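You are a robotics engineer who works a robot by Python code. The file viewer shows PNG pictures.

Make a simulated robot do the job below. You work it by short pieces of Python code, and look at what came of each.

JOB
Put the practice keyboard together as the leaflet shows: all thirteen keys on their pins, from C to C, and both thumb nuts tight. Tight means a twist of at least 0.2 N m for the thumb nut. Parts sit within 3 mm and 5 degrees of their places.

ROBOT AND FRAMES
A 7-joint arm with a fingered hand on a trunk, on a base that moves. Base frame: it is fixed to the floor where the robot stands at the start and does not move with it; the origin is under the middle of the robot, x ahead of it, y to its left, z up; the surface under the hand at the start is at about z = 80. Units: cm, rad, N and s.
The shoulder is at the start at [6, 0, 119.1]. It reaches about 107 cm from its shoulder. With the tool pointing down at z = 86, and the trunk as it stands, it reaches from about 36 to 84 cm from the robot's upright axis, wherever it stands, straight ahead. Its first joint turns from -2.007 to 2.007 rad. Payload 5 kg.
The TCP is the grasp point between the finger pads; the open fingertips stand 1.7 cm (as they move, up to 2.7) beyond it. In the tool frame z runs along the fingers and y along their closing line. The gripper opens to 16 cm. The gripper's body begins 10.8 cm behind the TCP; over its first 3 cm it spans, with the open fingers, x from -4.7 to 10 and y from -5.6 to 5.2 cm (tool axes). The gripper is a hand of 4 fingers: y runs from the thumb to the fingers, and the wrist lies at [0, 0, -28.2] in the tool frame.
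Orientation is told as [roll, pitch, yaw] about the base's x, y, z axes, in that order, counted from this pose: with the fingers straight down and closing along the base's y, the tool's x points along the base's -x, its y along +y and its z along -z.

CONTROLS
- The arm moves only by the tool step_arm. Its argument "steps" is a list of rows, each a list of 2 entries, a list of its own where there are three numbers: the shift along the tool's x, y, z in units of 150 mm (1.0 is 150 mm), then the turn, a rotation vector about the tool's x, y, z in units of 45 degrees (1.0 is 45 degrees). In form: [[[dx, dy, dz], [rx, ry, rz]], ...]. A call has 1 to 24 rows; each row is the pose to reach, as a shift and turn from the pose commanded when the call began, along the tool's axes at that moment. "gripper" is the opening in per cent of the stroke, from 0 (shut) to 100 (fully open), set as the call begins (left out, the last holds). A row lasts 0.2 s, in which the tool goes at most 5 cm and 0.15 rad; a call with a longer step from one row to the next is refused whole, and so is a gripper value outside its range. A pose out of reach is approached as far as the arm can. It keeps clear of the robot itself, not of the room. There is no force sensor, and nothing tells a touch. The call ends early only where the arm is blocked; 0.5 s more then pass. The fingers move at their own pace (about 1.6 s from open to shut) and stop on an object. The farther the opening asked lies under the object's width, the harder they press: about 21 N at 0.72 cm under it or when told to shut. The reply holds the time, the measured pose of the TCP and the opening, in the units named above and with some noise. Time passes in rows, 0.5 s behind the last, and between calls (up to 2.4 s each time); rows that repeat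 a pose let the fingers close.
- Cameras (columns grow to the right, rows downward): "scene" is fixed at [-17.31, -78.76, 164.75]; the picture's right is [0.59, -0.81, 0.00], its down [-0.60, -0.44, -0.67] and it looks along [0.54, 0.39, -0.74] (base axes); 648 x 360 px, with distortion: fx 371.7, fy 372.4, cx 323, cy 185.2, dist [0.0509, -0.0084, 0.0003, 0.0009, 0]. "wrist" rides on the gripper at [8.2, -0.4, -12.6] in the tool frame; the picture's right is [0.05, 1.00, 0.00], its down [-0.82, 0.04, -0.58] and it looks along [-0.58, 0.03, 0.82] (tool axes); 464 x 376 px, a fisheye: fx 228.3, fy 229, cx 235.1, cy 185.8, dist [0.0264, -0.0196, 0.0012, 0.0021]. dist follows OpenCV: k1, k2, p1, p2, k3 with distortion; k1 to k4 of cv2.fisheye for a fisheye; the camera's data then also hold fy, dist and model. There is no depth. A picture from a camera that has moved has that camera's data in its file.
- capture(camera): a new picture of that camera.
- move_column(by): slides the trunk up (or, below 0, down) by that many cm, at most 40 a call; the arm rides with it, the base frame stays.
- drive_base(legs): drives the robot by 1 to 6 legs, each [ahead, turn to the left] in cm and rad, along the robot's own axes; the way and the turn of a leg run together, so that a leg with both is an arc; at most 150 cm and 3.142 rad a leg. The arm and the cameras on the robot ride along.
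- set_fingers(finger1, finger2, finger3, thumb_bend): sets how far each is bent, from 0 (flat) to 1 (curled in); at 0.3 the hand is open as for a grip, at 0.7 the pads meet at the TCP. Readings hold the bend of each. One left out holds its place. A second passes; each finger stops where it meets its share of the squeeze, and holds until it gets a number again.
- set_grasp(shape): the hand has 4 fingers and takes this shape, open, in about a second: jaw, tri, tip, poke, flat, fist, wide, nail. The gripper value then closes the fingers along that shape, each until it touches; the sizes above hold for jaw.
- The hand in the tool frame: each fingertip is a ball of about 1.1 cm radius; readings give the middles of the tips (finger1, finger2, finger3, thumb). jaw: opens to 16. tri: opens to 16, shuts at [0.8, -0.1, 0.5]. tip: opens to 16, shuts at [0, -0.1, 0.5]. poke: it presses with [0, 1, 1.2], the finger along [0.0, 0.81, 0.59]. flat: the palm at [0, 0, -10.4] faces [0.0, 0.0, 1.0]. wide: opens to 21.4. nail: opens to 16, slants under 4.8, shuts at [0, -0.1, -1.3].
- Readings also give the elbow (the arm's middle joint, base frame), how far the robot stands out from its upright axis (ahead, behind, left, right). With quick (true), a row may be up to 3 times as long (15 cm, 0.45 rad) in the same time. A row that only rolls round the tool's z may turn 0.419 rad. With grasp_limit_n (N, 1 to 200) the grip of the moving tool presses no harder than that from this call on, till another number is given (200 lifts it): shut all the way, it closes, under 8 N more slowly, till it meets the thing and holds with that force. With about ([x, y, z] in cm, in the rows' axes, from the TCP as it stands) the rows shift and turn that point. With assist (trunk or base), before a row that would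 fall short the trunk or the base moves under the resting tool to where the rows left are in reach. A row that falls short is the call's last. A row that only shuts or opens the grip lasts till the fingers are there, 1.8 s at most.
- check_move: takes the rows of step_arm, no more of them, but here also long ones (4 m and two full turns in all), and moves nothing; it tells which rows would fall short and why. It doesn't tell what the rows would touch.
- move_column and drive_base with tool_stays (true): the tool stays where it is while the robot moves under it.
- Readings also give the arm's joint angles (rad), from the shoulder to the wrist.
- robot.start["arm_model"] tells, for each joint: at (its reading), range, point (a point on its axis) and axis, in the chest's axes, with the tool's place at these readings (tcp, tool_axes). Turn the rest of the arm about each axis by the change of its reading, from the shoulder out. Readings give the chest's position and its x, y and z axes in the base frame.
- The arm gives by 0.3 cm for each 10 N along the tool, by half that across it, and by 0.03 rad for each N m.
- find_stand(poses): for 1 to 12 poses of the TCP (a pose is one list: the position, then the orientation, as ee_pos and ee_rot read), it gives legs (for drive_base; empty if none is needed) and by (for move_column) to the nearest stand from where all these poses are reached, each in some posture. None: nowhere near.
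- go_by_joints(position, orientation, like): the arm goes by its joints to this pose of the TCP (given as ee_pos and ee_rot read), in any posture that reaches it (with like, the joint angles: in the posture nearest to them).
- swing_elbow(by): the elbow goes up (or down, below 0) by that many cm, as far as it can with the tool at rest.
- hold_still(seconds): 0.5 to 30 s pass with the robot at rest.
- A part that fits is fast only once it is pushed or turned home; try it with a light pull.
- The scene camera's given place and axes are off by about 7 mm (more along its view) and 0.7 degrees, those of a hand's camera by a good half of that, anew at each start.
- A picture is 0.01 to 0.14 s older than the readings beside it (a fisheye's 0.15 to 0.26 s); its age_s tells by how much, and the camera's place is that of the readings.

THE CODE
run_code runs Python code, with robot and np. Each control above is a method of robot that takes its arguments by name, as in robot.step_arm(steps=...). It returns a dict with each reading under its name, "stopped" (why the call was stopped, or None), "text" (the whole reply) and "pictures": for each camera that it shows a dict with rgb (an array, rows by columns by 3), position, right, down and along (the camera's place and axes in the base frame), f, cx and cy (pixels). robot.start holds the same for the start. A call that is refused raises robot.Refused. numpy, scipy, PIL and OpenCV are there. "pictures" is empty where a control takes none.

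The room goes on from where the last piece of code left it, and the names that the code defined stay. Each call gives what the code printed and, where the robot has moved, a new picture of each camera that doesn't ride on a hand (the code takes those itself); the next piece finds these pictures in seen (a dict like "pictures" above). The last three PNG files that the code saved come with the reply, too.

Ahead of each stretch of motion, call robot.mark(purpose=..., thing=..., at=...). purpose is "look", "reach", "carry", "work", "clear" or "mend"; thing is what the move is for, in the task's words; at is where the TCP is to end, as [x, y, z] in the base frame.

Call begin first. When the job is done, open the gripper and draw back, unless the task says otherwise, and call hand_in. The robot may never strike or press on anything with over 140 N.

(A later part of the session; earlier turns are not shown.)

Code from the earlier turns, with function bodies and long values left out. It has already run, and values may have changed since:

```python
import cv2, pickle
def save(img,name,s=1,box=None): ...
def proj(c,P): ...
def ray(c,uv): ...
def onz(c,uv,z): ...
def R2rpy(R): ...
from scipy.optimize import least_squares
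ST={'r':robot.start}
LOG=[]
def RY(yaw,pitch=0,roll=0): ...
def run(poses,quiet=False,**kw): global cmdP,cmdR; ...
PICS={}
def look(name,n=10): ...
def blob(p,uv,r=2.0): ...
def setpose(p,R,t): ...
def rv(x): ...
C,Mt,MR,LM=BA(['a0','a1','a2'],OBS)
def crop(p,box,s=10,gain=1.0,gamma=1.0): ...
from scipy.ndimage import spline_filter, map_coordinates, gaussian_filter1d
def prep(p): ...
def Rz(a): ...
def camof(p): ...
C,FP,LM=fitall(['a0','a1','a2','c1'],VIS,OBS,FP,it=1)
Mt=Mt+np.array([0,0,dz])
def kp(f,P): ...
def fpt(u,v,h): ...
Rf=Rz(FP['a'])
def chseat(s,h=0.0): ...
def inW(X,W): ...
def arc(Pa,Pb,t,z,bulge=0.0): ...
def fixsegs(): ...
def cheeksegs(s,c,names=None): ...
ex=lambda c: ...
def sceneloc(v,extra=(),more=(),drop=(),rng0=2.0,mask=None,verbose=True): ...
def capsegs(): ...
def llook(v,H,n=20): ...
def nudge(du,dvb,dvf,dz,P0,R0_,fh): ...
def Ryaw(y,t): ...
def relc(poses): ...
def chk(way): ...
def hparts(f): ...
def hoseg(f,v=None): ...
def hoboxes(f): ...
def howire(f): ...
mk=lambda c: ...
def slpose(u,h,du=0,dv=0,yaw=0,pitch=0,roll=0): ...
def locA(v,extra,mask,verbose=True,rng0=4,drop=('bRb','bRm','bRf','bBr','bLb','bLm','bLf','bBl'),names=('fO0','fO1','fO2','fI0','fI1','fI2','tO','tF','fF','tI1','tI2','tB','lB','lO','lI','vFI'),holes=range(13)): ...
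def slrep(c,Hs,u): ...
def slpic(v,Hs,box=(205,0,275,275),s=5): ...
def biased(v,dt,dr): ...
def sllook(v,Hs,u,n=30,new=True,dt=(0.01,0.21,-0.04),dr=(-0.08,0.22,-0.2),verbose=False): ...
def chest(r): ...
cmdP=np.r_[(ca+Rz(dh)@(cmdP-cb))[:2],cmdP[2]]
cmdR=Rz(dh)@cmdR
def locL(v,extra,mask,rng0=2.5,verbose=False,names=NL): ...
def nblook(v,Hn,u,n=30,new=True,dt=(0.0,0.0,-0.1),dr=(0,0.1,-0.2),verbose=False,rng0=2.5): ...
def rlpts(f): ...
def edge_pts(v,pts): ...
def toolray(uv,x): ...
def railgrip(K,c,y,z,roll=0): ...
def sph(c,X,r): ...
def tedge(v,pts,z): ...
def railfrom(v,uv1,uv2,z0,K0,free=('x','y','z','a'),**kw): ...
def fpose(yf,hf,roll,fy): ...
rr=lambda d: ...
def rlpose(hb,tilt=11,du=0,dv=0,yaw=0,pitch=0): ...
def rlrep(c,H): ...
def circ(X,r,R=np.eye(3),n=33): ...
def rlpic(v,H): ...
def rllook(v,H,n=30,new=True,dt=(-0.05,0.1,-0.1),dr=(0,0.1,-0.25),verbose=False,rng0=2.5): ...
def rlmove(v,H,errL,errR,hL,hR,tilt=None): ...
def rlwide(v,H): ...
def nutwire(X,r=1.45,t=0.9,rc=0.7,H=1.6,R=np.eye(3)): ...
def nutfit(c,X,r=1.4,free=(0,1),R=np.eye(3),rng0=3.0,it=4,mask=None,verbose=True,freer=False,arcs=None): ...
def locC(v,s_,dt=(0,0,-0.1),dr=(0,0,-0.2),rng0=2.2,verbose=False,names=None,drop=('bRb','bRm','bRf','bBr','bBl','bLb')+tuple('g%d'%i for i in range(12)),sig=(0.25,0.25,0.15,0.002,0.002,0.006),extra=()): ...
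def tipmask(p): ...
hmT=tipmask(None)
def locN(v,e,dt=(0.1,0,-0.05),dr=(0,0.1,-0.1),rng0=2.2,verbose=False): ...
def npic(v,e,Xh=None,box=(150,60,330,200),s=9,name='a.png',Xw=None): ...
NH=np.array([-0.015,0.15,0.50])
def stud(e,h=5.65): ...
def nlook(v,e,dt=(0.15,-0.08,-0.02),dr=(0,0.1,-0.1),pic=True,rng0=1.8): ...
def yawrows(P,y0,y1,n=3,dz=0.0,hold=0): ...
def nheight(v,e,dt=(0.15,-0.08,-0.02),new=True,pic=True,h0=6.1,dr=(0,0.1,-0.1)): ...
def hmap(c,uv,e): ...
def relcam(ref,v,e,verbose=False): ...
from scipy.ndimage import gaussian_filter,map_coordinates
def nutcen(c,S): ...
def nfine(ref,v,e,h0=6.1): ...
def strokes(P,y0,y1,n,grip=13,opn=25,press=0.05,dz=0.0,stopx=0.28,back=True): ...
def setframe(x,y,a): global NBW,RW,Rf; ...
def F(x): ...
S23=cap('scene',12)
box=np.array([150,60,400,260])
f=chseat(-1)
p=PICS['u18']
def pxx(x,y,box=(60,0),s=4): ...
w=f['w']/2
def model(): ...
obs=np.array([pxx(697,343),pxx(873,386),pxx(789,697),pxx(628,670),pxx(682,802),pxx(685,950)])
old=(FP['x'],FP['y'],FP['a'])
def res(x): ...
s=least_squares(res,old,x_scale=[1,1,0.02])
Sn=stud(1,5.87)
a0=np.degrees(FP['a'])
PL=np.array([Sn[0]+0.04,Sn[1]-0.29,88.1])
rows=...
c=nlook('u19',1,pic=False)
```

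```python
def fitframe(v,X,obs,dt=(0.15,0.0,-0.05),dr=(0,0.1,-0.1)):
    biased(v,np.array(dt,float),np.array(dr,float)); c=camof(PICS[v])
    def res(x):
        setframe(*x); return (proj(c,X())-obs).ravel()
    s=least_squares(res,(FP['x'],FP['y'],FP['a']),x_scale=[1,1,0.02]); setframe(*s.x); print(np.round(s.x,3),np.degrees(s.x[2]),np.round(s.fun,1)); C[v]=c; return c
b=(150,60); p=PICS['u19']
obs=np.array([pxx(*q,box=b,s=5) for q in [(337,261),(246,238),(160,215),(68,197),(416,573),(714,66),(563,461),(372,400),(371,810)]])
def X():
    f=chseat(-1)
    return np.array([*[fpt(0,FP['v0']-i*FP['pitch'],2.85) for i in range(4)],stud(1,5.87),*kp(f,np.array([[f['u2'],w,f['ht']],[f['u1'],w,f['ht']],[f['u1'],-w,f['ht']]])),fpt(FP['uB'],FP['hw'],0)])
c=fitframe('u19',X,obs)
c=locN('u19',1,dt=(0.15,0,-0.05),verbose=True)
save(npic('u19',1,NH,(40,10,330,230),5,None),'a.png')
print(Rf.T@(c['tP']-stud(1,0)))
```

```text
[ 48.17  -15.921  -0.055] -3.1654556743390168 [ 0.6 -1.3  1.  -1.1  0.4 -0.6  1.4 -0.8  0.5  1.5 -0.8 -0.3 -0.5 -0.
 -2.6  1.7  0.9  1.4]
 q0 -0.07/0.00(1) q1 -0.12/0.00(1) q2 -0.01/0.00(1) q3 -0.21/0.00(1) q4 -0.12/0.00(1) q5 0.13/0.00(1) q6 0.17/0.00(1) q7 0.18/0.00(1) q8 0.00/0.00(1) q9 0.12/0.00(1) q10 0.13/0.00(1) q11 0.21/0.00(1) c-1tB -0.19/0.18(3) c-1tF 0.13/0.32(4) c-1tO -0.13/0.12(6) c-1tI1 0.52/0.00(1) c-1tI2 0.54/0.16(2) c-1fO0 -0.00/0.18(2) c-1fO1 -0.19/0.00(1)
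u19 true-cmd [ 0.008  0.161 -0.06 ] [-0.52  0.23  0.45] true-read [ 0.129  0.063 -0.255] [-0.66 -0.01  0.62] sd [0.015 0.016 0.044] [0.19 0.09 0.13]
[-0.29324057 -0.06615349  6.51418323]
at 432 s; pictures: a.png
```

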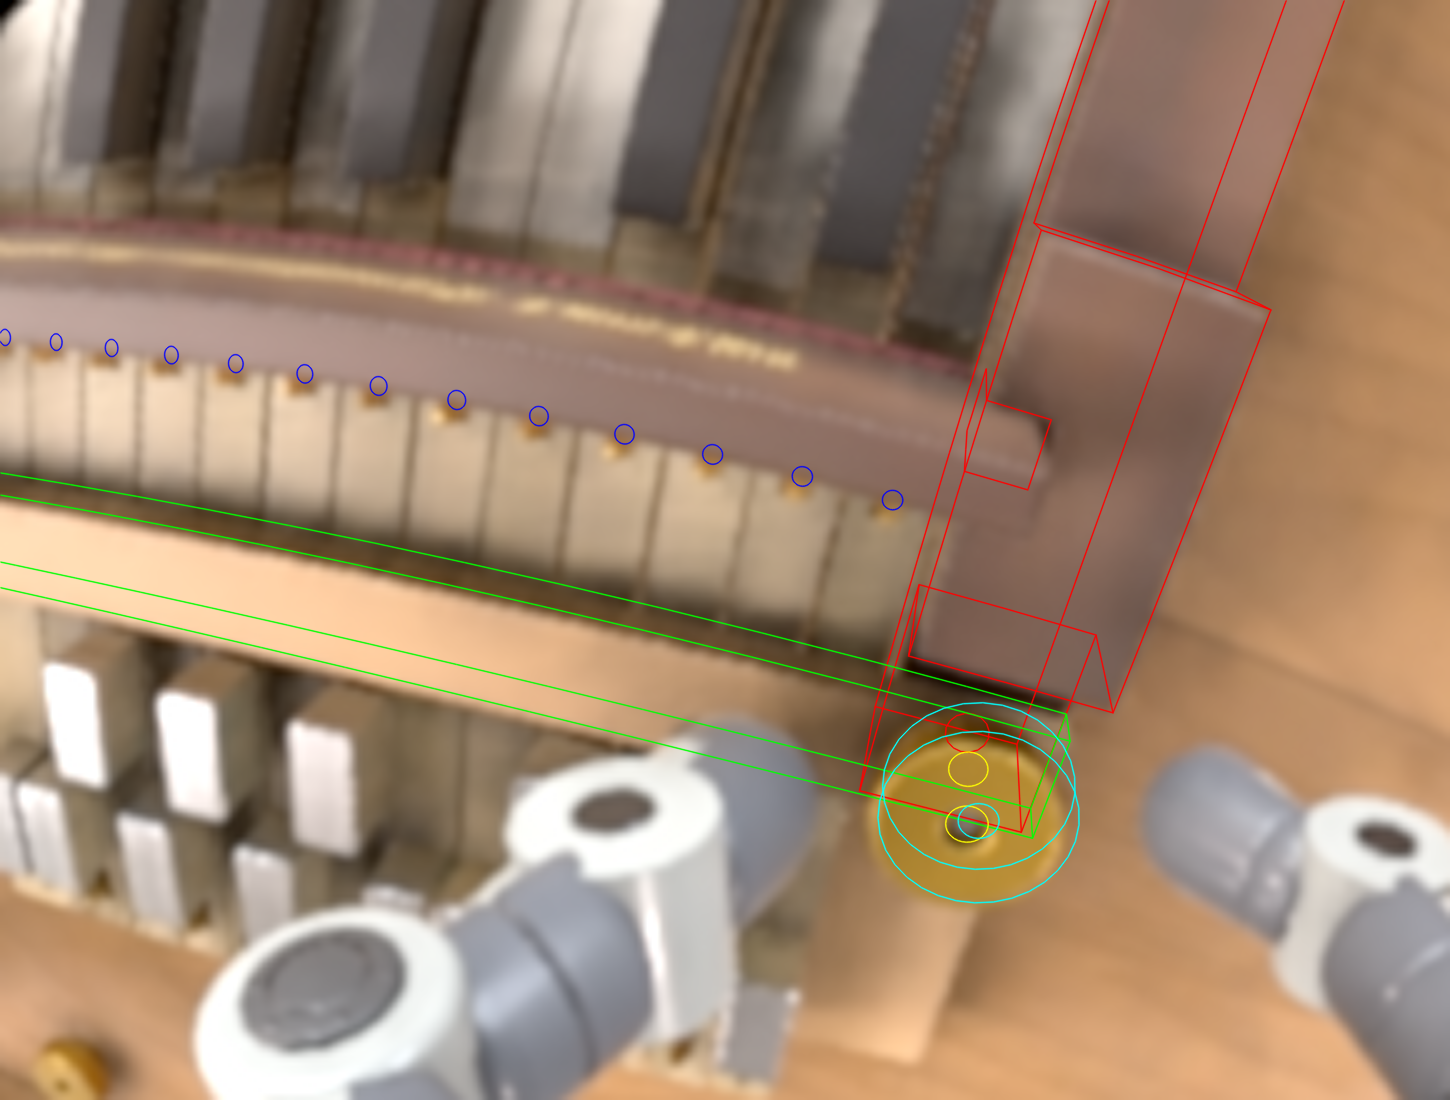

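```python
setframe(FP['x']-0.05,FP['y']+0.02,FP['a']-np.radians(0.35))
PL=cmdP+Rf@np.array([0.24,-0.1,0])+[0,0,-0.35]; print(PL,stud(1))
robot.mark(purpose='work',thing='left thumb nut',at=PL.tolist())
def rd(r,t=''):
    e=np.degrees(np.array(r['ee_rot'])-R2rpy(cmdR)); e=(e+180)%360-180; t_=np.array(r['fingertips'])
    print(t,r['time'],'err',np.round(np.array(r['ee_pos'])-cmdP,2),np.round(e,2),'open',r['opening'],t_[1],t_[3],r['stopped']); return e
r=run([(PL,RY(10))]*3,gripper=0,grasp_limit_n=200,quiet=True); rd(r,'pinch')
r=run(yawrows(PL,10,-14,5),quiet=True); rd(r,'turned')
p=look('u20',20); save(crop(p,np.array((100,20,380,260)),4,1.5,0.75),'a.png')
```

```text
[52.08123785 -5.52889107 87.75      ] [52.16716761 -5.20819782 87.17614969]
pinch 432.6 err [-0.24  0.21  0.3 ] [ 0.06  0.   -0.2 ] open 2.42 [-0.01  2.32  0.71] [ 0.   -2.48  0.4 ] None
turned 434.0 err [-0.23  0.22  0.22] [ 0.17  0.06 -0.15] open 2.34 [-0.01  2.05  0.6 ] [ 0.1  -2.28  0.32] None
at 434 s; pictures: scene, a.png
```

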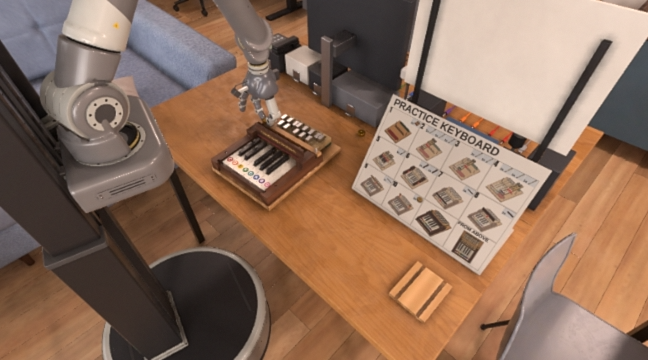

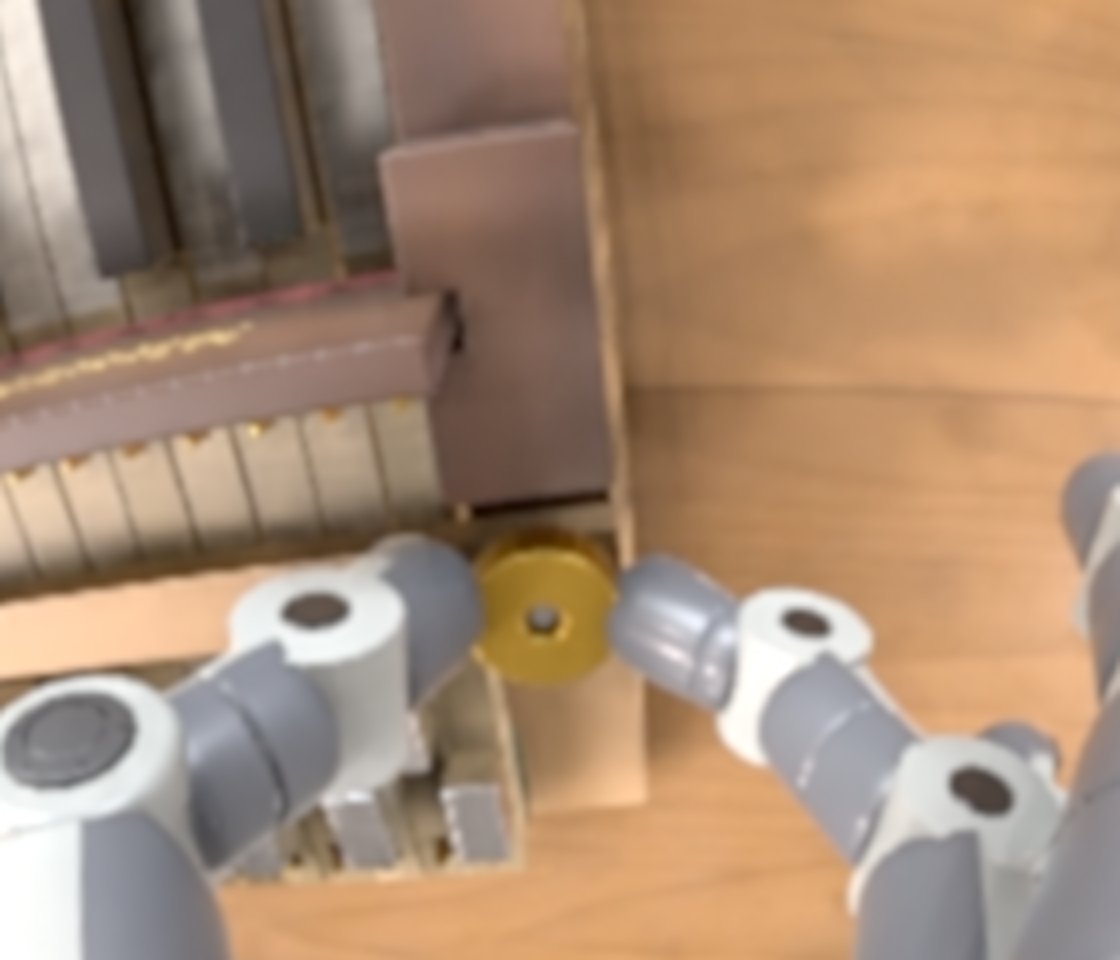

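```python
for cP,cR,r in LOG[-40:]:
    t_=np.array(r['fingertips']); print(r['time'],np.round(cP[2],2),'%.1f'%np.degrees(R2rpy(cR)[2]),np.round(np.array(r['ee_pos'])-cP,2),np.round(np.degrees(np.array(r['ee_rot'])-R2rpy(cR))[2],2),r['opening'],t_[1],t_[3],r['bend'][1],r['bend'][3],r['joint angles'][6])
for i in range(4):
    r=robot.capture(camera='wrist'); print({k:r[k] for k in r if k in ('time','ee_pos','ee_rot','opening','fingertips','joint angles')})
```

```text
356.0 87.84 -27.0 [-0.22  0.14  0.37] 0.01 2.6 [-0.01  1.99  0.5 ] [-0.04 -2.45  0.28] 0.66 0.64 -1.395
358.1 87.99 34.0 [-0.2   0.14  0.27] 0.26 4.16 [-0.08  3.06  0.59] [ 0.01 -3.39  0.39] 0.6 0.59 -2.18
360.2 87.84 -27.0 [-0.2   0.12  0.38] -0.56 2.44 [0.03 2.1  0.43] [ 0.01 -2.41  0.31] 0.65 0.64 -1.375
362.2 87.99 34.0 [-0.16  0.2   0.19] 0.38 4.31 [0.   3.14 0.53] [-0.02 -3.38  0.42] 0.6 0.59 -2.166
364.3 87.84 -27.0 [-0.24  0.23  0.41] -0.5 2.34 [0.   2.09 0.56] [-0.03 -2.47  0.34] 0.65 0.64 -1.382
366.4 87.99 34.0 [-0.2   0.28  0.3 ] 0.43 4.24 [-0.04  3.1   0.59] [ 0.02 -3.37  0.4 ] 0.6 0.59 -2.175
369.1 87.91 -27.0 [-0.26  0.27  0.33] -0.16 2.4 [0.03 2.09 0.55] [ 0.11 -2.31  0.44] 0.65 0.64 -1.403
371.2 87.99 34.0 [-0.1   0.32  0.14] 0.32 4.26 [0.04 3.13 0.57] [-0.05 -3.26  0.37] 0.6 0.6 -2.152
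373.1 87.91 -27.0 [-0.25  0.25  0.23] -0.1 2.65 [0.04 2.08 0.55] [ 0.01 -2.36  0.38] 0.65 0.64 -1.379
375.2 87.99 34.0 [-0.17  0.31  0.35] 0.32 4.06 [-0.08  3.1   0.62] [-0.01 -3.22  0.44] 0.6 0.6 -2.15
377.1 87.91 -27.0 [-0.18  0.37  0.32] -0.16 2.3 [0.09 2.04 0.63] [-0.01 -2.39  0.38] 0.65 0.64 -1.4
379.2 87.99 34.0 [-0.19  0.17  0.24] 0.21 4.21 [-0.05  3.15  0.55] [-0.04 -3.27  0.37] 0.6 0.59 -2.154
381.5 87.91 -27.0 [-0.19  0.15  0.3 ] -0.16 2.43 [-0.04  2.08  0.61] [-0.01 -2.29  0.32] 0.65 0.64 -1.386
383.7 87.99 34.0 [-0.16  0.35  0.27] 0.38 4.2 [-0.03  3.11  0.7 ] [-0.01 -3.23  0.35] 0.6 0.6 -2.168
385.7 87.91 -27.0 [-0.14  0.31  0.29] -0.39 2.36 [-0.01  1.96  0.58] [ 0.02 -2.37  0.25] 0.65 0.64 -1.405
387.8 87.99 34.0 [-0.3   0.29  0.26] 0.32 4.21 [-0.05  3.11  0.62] [ 0.03 -3.32  0.32] 0.6 0.59 -2.157
389.9 87.91 -27.0 [-0.12  0.27  0.34] -0.27 2.3 [0.   2.09 0.62] [ 0.01 -2.38  0.4 ] 0.65 0.64 -1.389
392.0 87.99 34.0 [-0.19  0.31  0.34] 0.26 4.17 [0.04 3.17 0.74] [-0.05 -3.36  0.47] 0.59 0.6 -2.162
394.3 87.91 -27.0 [-0.2   0.32  0.41] -0.27 2.37 [-0.03  2.03  0.58] [-0.08 -2.32  0.4 ] 0.65 0.64 -1.386
396.4 87.99 34.0 [-0.13  0.24  0.37] 0.32 4.21 [0.02 3.13 0.62] [ 0.03 -3.27  0.44] 0.6 0.59 -2.164
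398.3 87.91 -27.0 [-0.19  0.3   0.3 ] -0.27 2.63 [-0.03  2.08  0.42] [ 0.   -2.38  0.26] 0.65 0.64 -1.382
400.4 87.99 34.0 [-0.22  0.32  0.26] 0.55 4.13 [0.01 3.12 0.58] [-0.02 -3.31  0.38] 0.6 0.6 -2.162
402.6 87.89 -27.0 [-0.18  0.32  0.35] -0.5 2.49 [-0.11  2.06  0.51] [ 0.03 -2.39  0.23] 0.65 0.64 -1.389
404.7 87.94 34.0 [-0.25  0.32  0.3 ] 0.32 4.11 [0.04 3.12 0.54] [ 0.07 -3.26  0.39] 0.6 0.6 -2.176
406.6 87.89 -27.0 [-0.13  0.2   0.26] -0.04 2.2 [-0.04  2.14  0.55] [ 0.   -2.38  0.37] 0.65 0.64 -1.415
408.7 87.94 34.0 [-0.19  0.19  0.27] 0.15 4.14 [0.06 3.12 0.62] [ 0.03 -3.32  0.35] 0.6 0.6 -2.161
410.5 87.89 -27.0 [-0.25  0.27  0.31] -0.33 2.62 [-0.03  2.08  0.49] [-0.02 -2.26  0.3 ] 0.65 0.64 -1.391
412.7 87.94 34.0 [-0.08  0.27  0.25] 0.26 4.11 [-0.06  3.16  0.63] [-0.01 -3.31  0.39] 0.6 0.6 -2.166
414.6 87.89 -27.0 [-0.21  0.28  0.17] -0.33 2.38 [0.02 2.03 0.64] [ 0.07 -2.27  0.36] 0.65 0.64 -1.4
416.7 87.59 18.0 [-0.19  0.32  0.4 ] 0.33 4.15 [0.03 3.08 0.59] [ 0.   -3.28  0.36] 0.6 0.6 -1.941
418.6 87.54 -27.0 [-0.2   0.2   0.31] 0.01 2.84 [-0.02  2.08  0.54] [-0.13 -2.34  0.27] 0.65 0.63 -1.389
420.7 87.59 19.0 [-0.21  0.31  0.38] 0.08 3.84 [0.01 2.83 0.65] [-0.02 -3.05  0.39] 0.61 0.6 -1.937
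422.6 87.53 -27.0 [-0.23  0.26  0.37] 0.24 2.42 [0.02 2.08 0.63] [ 0.08 -2.45  0.3 ] 0.65 0.64 -1.372
424.7 87.58 19.0 [-1.03  0.07  0.18] -0.72 4.07 [-0.02  3.1   0.6 ] [-0.01 -3.14  0.39] 0.6 0.6 -1.958
426.8 87.52 -27.0 [-0.27  0.29  0.32] 1.39 2.49 [0.04 1.92 0.49] [ 0.01 -2.19  0.33] 0.66 0.64 -1.403
428.3 87.62 -24.0 [-0.17  0.33  0.05] 0.16 4.66 [0.01 3.37 0.57] [ 0.08 -3.84  0.35] 0.59 0.58 -1.407
429.8 87.53 5.9 [-1.22  0.16  0.12] -1.42 4.47 [0.01 3.37 0.57] [ 0.03 -3.57  0.41] 0.59 0.59 -1.791
431.5 88.1 10.0 [-0.32  0.15  0.28] -0.06 4.44 [0.01 3.37 0.57] [ 0.03 -3.57  0.41] 0.59 0.59 -1.866
432.6 87.75 10.0 [-0.24  0.21  0.3 ] -0.2 2.42 [-0.01  2.32  0.71] [ 0.   -2.48  0.4 ] 0.63 0.64 -1.866
434.0 87.75 -14.0 [-0.23  0.22  0.22] -0.15 2.34 [-0.01  2.05  0.6 ] [ 0.1  -2.28  0.32] 0.65 0.64 -1.548
{}
{}
{}
{}
at 434 s; pictures: none, as the robot has not moved
```

```python
r=run([(cmdP.copy(),cmdR.copy())],gripper=25,quiet=True); rd(r,'open')
p=look('u21',20)
c=locN('u20',1,dt=(0.15,0,-0.05),verbose=True); C['u21']=c
c2=relcam('u20','u21',1,True)
save(np.hstack([npic('u20',1,None,(150,60,330,230),5,None),crop(p,np.array((150,60,330,230)),5,1.5,0.75)]),'a.png')
```

```text
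open 435.5 err [-0.19  0.18  0.26] [ 0.17  0.06 -0.15] open 3.96 [0.   2.97 0.59] [-0.03 -3.36  0.38] None
 q0 -0.84/0.00(1) q1 -0.70/0.00(1) q2 -0.51/0.00(1) q3 -0.59/0.00(1) q4 -0.46/0.00(1) q5 -0.06/0.00(1) q6 -0.02/0.00(1) q7 0.02/0.00(1) q8 0.10/0.00(1) q9 0.23/0.00(1) q10 0.44/0.00(1) q11 0.62/0.00(1) c-1tB -0.13/0.06(3) c-1tF 0.25/0.24(2) c-1tO -0.02/0.17(7) c-1tI1 -0.86/0.05(2) c-1tI2 -0.08/0.07(2) c-1fO0 - c-1fO1 -
u20 true-cmd [ 0.033  0.094 -0.09 ] [0.15 0.12 0.52] true-read [ 0.136 -0.097 -0.229] [-0.03  0.01  0.77] sd [0.014 0.023 0.031] [0.08 0.09 0.22]
[ 0.053 -0.042  0.078] [ 0.08 -0.18 -0.49] 3636
at 436 s; pictures: scene, a.png
```

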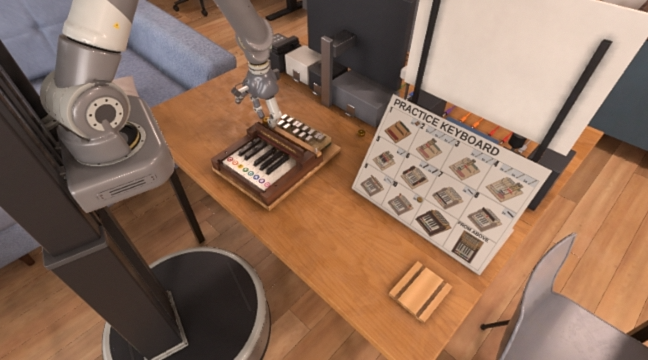

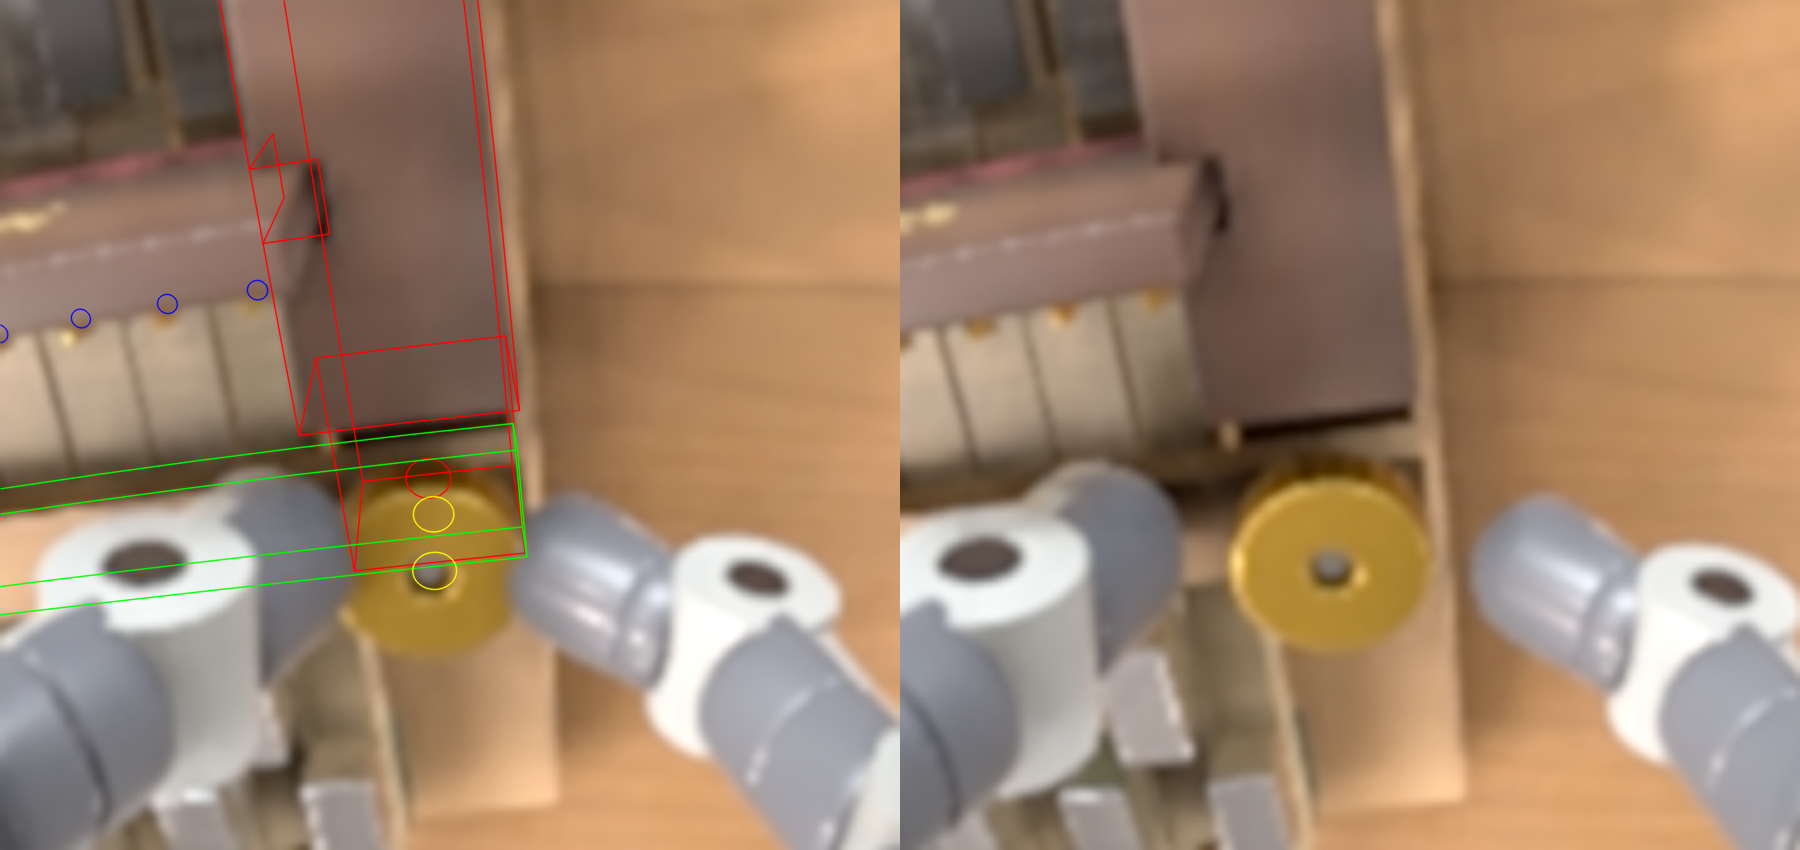

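```python
def spring(va,vb,e,verbose=True):
    """small rigid move of the hand between two views, by tracked corners (table, keyboard, room)"""
    pa,pb=PICS[va],PICS[vb]; c0=C[va] if va in C else camof(pa)
    hp=lambda im:(lambda g:np.clip(128+500*(gaussian_filter(g,0.6)-gaussian_filter(g,4.0)),0,255).astype(np.uint8))(np.log(im.mean(2)+8))
    A,B=hp(pa['rgb']),hp(pb['rgb'])
    m=cv2.dilate(hmT.astype(np.uint8),np.ones((25,25),np.uint8))>0; m[135:205,185:290]=True; m[pa['rgb'].mean(2)<12]=True
    yy,xx=np.mgrid[:376,:464]; m|=np.hypot(xx-235,yy-186)>235
    q=cv2.goodFeaturesToTrack(A,400,0.03,6,mask=(~m).astype(np.uint8))
    q2,st,er=cv2.calcOpticalFlowPyrLK(A,B,q,None,winSize=(15,15),maxLevel=2); q=q[st[:,0]==1,0]; q2=q2[st[:,0]==1,0]
    X,ok=hmap(c0,q,e); d=ray(c0,q); 
    Xk=onz(c0,q,FP['z']+3.0); n=(Xk-fpt(0,0,0))@Rf; onk=(abs(n[:,1])<12.5)&(n[:,0]>-19.5)&(n[:,0]<13)&(d[:,2]<0)
    Xt=onz(c0,q,79.74); far=(d[:,2]>-0.15)|(Xt[:,0]<22)
    Xt[far]=c0['position']+d[far]*90
    X=np.where(ok[:,None],X,np.where(onk[:,None],Xk,Xt)); onk|=ok
    def cam(x):
        R=rv(x[3:])@c0['tR']; t=c0['tP']+x[:3]; return setpose(pa,R@MR,t+R@Mt)
    out={}
    for nm,k in (('all',np.ones(len(q),bool)),('keyb',onk)):
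        s=least_squares(lambda x:np.r_[((proj(cam(x),X[k])-q2[k])/0.1).ravel(),x[3:5]/0.003],np.zeros(6),loss='soft_l1',x_scale=[.1,.1,.1,.003,.003,.003]); out[nm]=s.x
        if verbose: print(nm,k.sum(),np.round(s.x[:3],3),np.round(np.degrees(s.x[3:]),2),'med res %.2f'%(np.median(abs(s.fun))*0.1),'-> %.2f Nm'%(-s.x[5]/0.03))
    return out,q,q2
o,q,q2=spring('u20','u21',1)
im=crop(PICS['u20'],np.array([0,0,464,376]),3,1.4,0.75)
for a,b_ in zip(q,q2): cv2.line(im,tuple((a*3).astype(int).tolist()),tuple(((a+(b_-a)*10)*3).astype(int).tolist()),(0,255,255),1); cv2.circle(im,tuple((a*3).astype(int).tolist()),2,(255,0,0),-1)
save(im,'a.png')
```

```text
all 196 [ 0.051 -0.037  0.069] [ 0.06  0.   -0.48] med res 0.15 -> 0.28 Nm
keyb 159 [ 0.05  -0.038  0.061] [ 0.01 -0.03 -0.48] med res 0.16 -> 0.28 Nm
at 436 s; pictures: a.png
```

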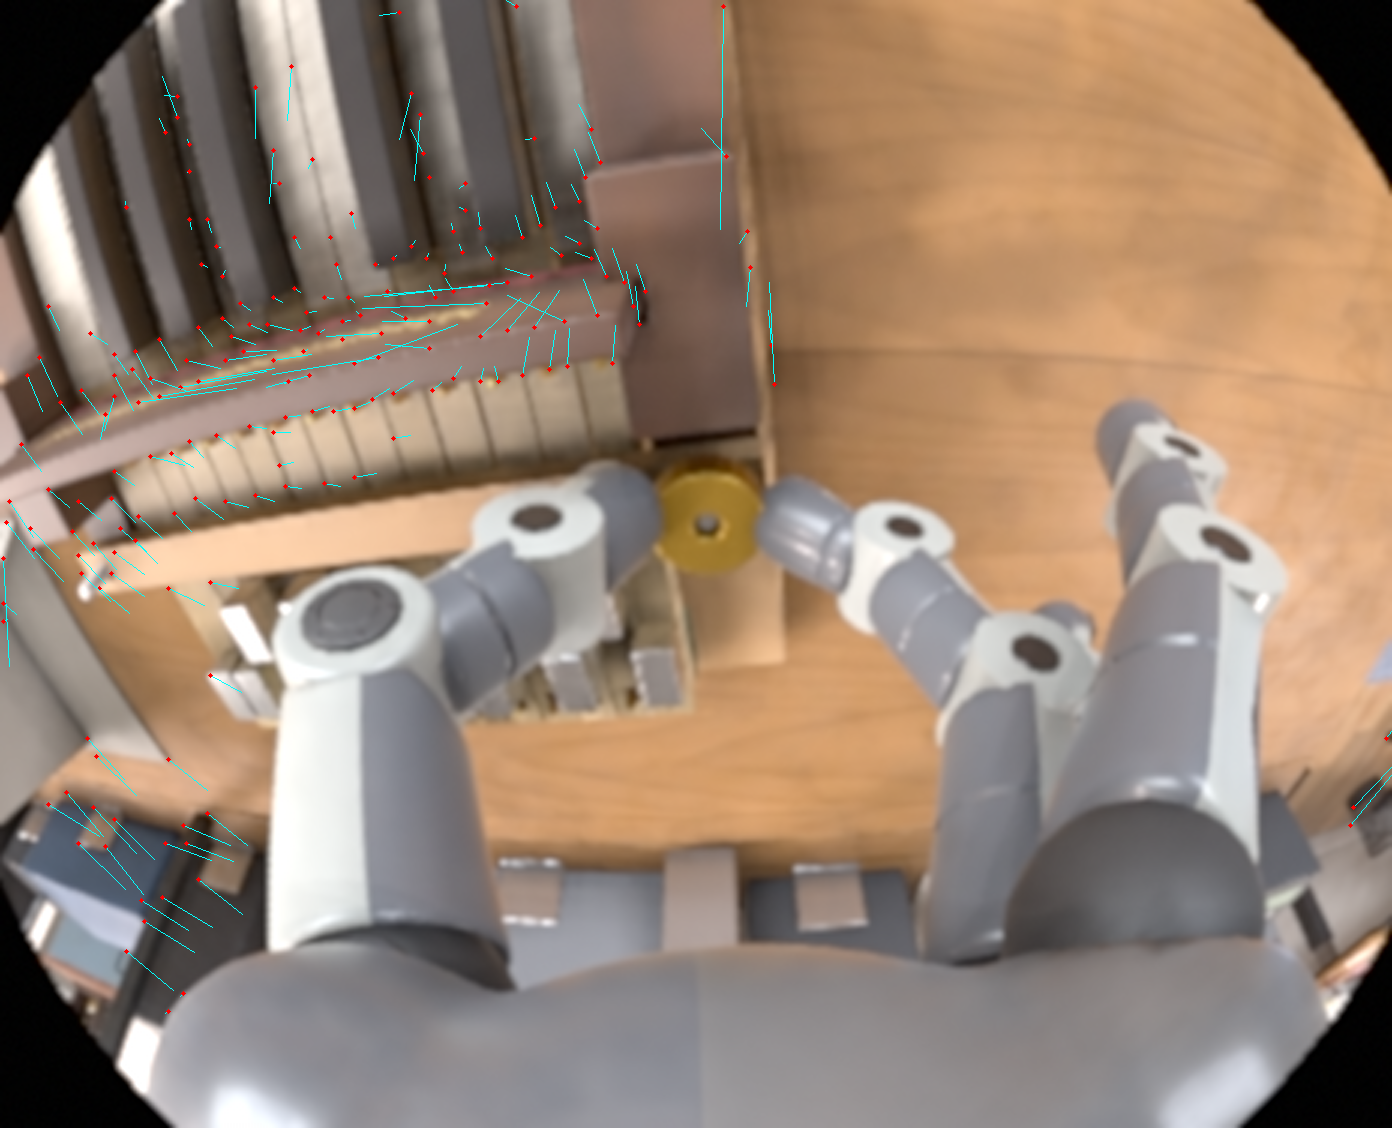

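```python
print(PICS['u20']['std'],PICS['u21']['std'],PICS['u19']['std'])
PL2=PL+[0,0,-0.04]
r=run(yawrows(PL2,-14,11,3),quiet=True); rd(r,'back')
r=run([(PL2,RY(11))]*2+yawrows(PL2,11,-15,5),gripper=0,quiet=True); rd(r,'turned')
look('u22',12); look('u23',12); C['u22']=C['u20']; C['u23']=C['u20']
spring('u22','u23',1); spring('u20','u23',1);
```

```text
4.5808945 3.3531928 3.709063
back 436.6 err [-0.13  0.25  0.22] [0.11 0.   0.06] open 3.96 [0.   2.97 0.59] [-0.03 -3.36  0.38] None
turned 439.2 err [-0.18  0.19  0.29] [-0.06  0.06  0.16] open 2.18 [0.01 2.08 0.54] [-0.07 -2.2   0.42] None
all 194 [-0.  0.  0.] [ 0. -0.  0.] med res 0.00 -> -0.00 Nm
keyb 159 [-0.     0.     0.001] [ 0. -0. -0.] med res 0.01 -> 0.00 Nm
all 196 [ 0.088 -0.027 -0.032] [-0.21  0.06  0.86] med res 0.22 -> -0.50 Nm
keyb 159 [ 0.095 -0.035 -0.083] [-0.38  0.03  0.84] med res 0.22 -> -0.49 Nm
at 439 s; pictures: scene
```

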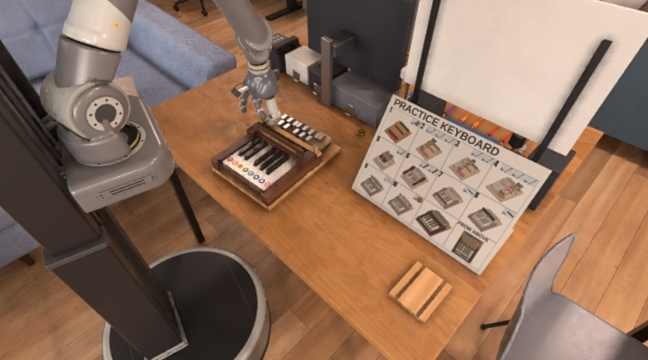

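```python
p=look('u24',12); C['u24']=C['u20']; print(p.get('age_s'),PICS['u23'].get('age_s'),PICS['u22']['std'],PICS['u23']['std'],p['std'])
spring('u23','u24',1); spring('u20','u24',1);
r=robot.capture(camera='wrist'); print(r['text'][:600])
save(np.hstack([crop(PICS['u20'],np.array((150,60,330,230)),5,1.5,0.75),crop(p,np.array((150,60,330,230)),5,1.5,0.75)]),'a.png')
```

```text
0.167 0.167 4.2543235 4.1286097 4.263506
all 198 [ 0. -0. -0.] [ 0. -0. -0.] med res 0.00 -> 0.00 Nm
keyb 160 [ 0. -0. -0.] [ 0. -0.  0.] med res 0.00 -> -0.00 Nm
all 196 [ 0.088 -0.027 -0.03 ] [-0.2   0.06  0.86] med res 0.22 -> -0.50 Nm
keyb 159 [ 0.095 -0.035 -0.081] [-0.38  0.03  0.84] med res 0.23 -> -0.49 Nm
taken
at 439 s; pictures: a.png
```

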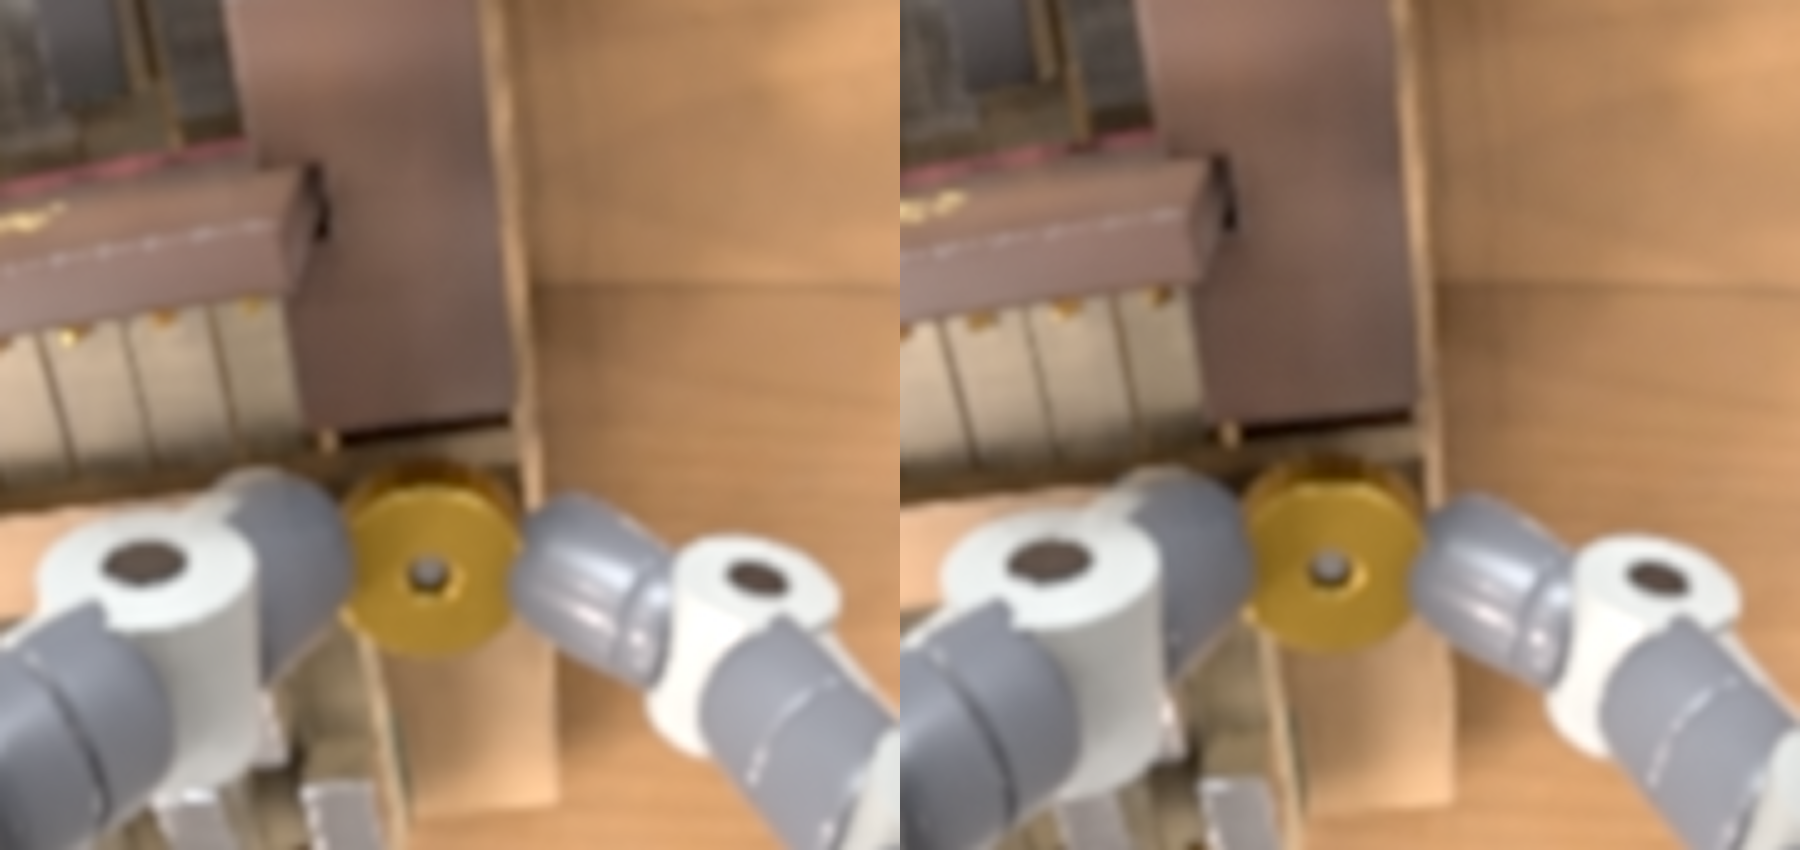

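```python
r=robot.hold_still(seconds=0.5); ST['r']=r; rd(r,'hold')
p=look('u25',12); C['u25']=C['u20']
spring('u24','u25',1); spring('u20','u25',1); spring('u21','u25',1);
```

```text
hold 439.7 err [-0.19  0.19  0.29] [-0.06  0.06  0.27] open 2.18 [0.01 2.08 0.54] [-0.07 -2.2   0.42] None
all 199 [-0.027 -0.004  0.088] [ 0.21 -0.18 -1.97] med res 0.30 -> 1.14 Nm
keyb 163 [-0.043  0.006  0.187] [ 0.46 -0.39 -1.96] med res 0.28 -> 1.14 Nm
all 195 [ 0.063 -0.037  0.002] [-0.12 -0.08 -1.1 ] med res 0.24 -> 0.64 Nm
keyb 159 [ 0.06  -0.036  0.019] [-0.11 -0.18 -1.11] med res 0.26 -> 0.65 Nm
all 207 [ 0.011  0.004 -0.073] [-0.21 -0.06 -0.6 ] med res 0.22 -> 0.35 Nm
keyb 170 [ 0.007  0.008 -0.063] [-0.18 -0.06 -0.57] med res 0.23 -> 0.33 Nm
at 440 s; pictures: scene
```

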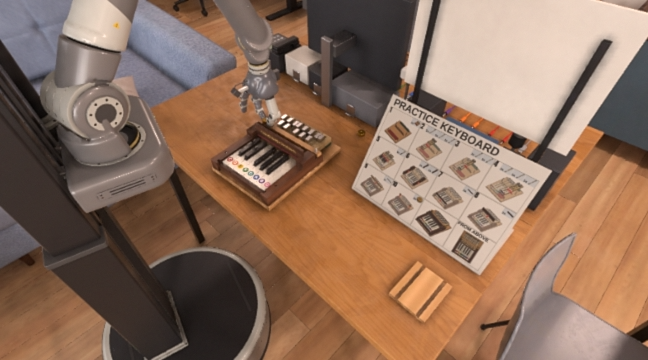

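```python
r=run([(cmdP.copy(),cmdR.copy())],gripper=25,quiet=True); rd(r,'open')
look('u26',12); C['u26']=C['u20']; spring('u25','u26',1); spring('u21','u26',1)
r=run(yawrows(PL2,-15,11,3),quiet=True); rd(r,'back')
r=run([(PL2,RY(11))]*2+[(PL2,RY(y)) for y in (7,1,-5,-10.5,-14,-15,-15)],gripper=0,quiet=True); rd(r,'turned')
look('u27',12); C['u27']=C['u20']; spring('u27','u26',1); spring('u25','u27',1);
```

```text
open 441.2 err [-0.21  0.23  0.18] [-0.06  0.06  0.27] open 4.17 [-0.03  3.    0.57] [ 0.03 -3.42  0.44] None
all 197 [-0.059 -0.055 -0.025] [-0.02  0.02 -0.04] med res 0.16 -> 0.02 Nm
keyb 157 [-0.053 -0.062 -0.069] [-0.14  0.03 -0.04] med res 0.16 -> 0.02 Nm
all 207 [-0.051 -0.037 -0.075] [-0.21  0.03 -0.63] med res 0.21 -> 0.37 Nm
keyb 170 [-0.057 -0.031 -0.054] [-0.16  0.03 -0.6 ] med res 0.23 -> 0.35 Nm
back 442.3 err [-0.3   0.3   0.32] [-0.06 -0.11  0.12] open 4.12 [-0.03  3.    0.57] [-0.03 -3.28  0.37] None
turned 444.8 err [-0.13  0.31  0.33] [ 0.52 -0.06  0.22] open 2.24 [0.02 1.92 0.55] [ 0.   -2.36  0.28] None
all 189 [-0.029 -0.128 -0.006] [-0.47  0.15 -0.43] med res 0.15 -> 0.25 Nm
keyb 152 [-0.027 -0.132 -0.029] [-0.55  0.11 -0.45] med res 0.20 -> 0.26 Nm
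all 197 [-0.035  0.078  0.022] [ 0.52 -0.07  0.38] med res 0.15 -> -0.22 Nm
keyb 157 [-0.04   0.082  0.069] [ 0.68 -0.07  0.39] med res 0.17 -> -0.23 Nm
at 445 s; pictures: scene
```

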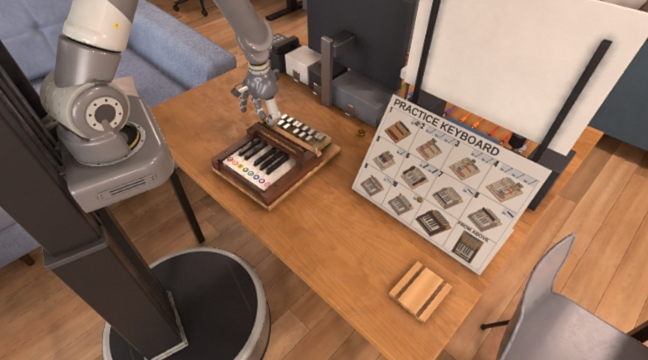

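```python
def caps(v):
    p=PICS[v]; prep(p); a=blob(p,blob(p,np.array([179.,172.]),11.0),10.0); b=blob(p,blob(p,np.array([301.,175.]),8.0),7.5); return a,b
def track(va,vb,box):
    A=PICS[va]['rgb'].mean(2).astype(np.float32); B=PICS[vb]['rgb'].mean(2).astype(np.float32); x0,y0,x1,y1=box
    yy,xx=np.mgrid[y0:y1,x0:x1]; a=A[y0:y1,x0:x1].ravel(); Bs=spline_filter(B.astype(float),3)
    s=least_squares(lambda x:x[2]*map_coordinates(Bs,[yy.ravel()+x[1],xx.ravel()+x[0]],order=3,prefilter=False)+x[3]-a,[0,0,1,0],loss='soft_l1',f_scale=5); return s.x[:2]
for v in ['u20','u22','u25','u27']:
    print(v,np.round(track('u20',v,(166,163,192,181)),2),np.round(track('u20',v,(292,169,311,184)),2))
print([ (v,round(float(PICS[v]['tips'][1,1]),2)) for v in PICS if v[0]=='u'])
save(np.hstack([crop(PICS['u25'],np.array((150,100,330,230)),5,1.5,0.75),crop(PICS['u27'],np.array((150,100,330,230)),5,1.5,0.75)]),'a.png')
```

```text
u20 [0. 0.] [0. 0.]
u22 [ 1.04 -0.4 ] [0.09 0.03]
u25 [ 1.14 -0.41] [0.25 0.01]
u27 [-0.58 -0.06] [-1.07 -0.18]
[('u0', 8.83), ('u1', 3.4), ('u2', 2.82), ('u3', 2.19), ('u4', 1.99), ('u5', 1.99), ('u6', 1.99), ('u7', 1.99), ('u8', 1.99), ('u9', 1.99), ('u10', 1.99), ('u11', 1.99), ('u12', 2.73), ('u13', 2.49), ('u13b', 2.49), ('u14', 3.1), ('u15', 3.12), ('u16', 3.08), ('u17', 1.92), ('u18', 3.37), ('u19', 3.37), ('u20', 2.05), ('u21', 2.97), ('u22', 2.08), ('u23', 2.08), ('u24', 2.08), ('u25', 2.08), ('u26', 3.0), ('u27', 1.92)]
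at 445 s; pictures: a.png
```

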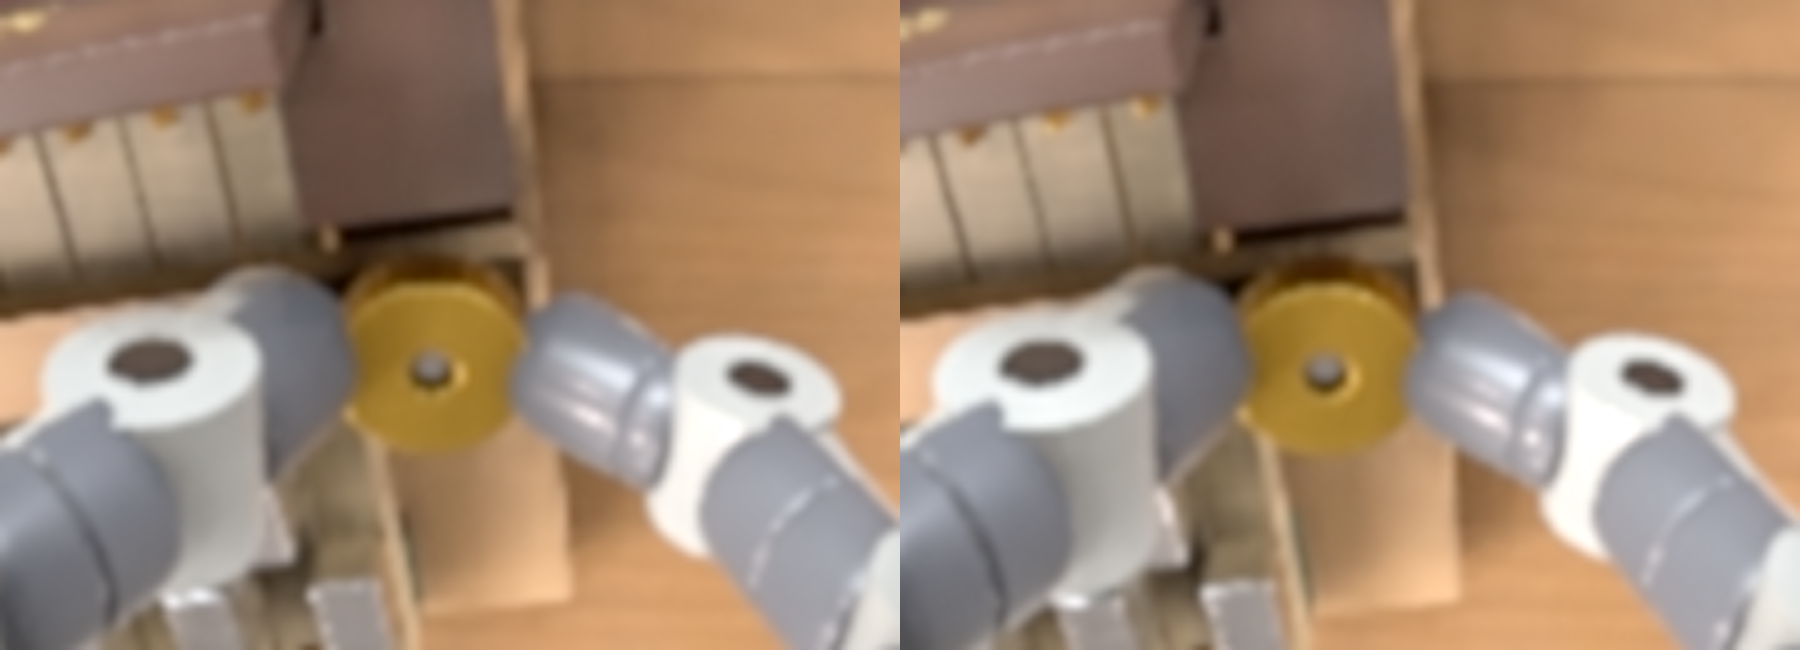

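```python
look('u27',60)
box=np.array([210,146,262,196])
ims=[crop(PICS[v],box,11,1.7,0.8) for v in ('u20','u25','u27')]; ims2=[crop(PICS[v],box,11,1.7,0.8) for v in ('u21','u26','u19')]
save(np.vstack([np.hstack(ims),np.hstack(ims2)]),'a.png')
```

```text
at 445 s; pictures: a.png
```

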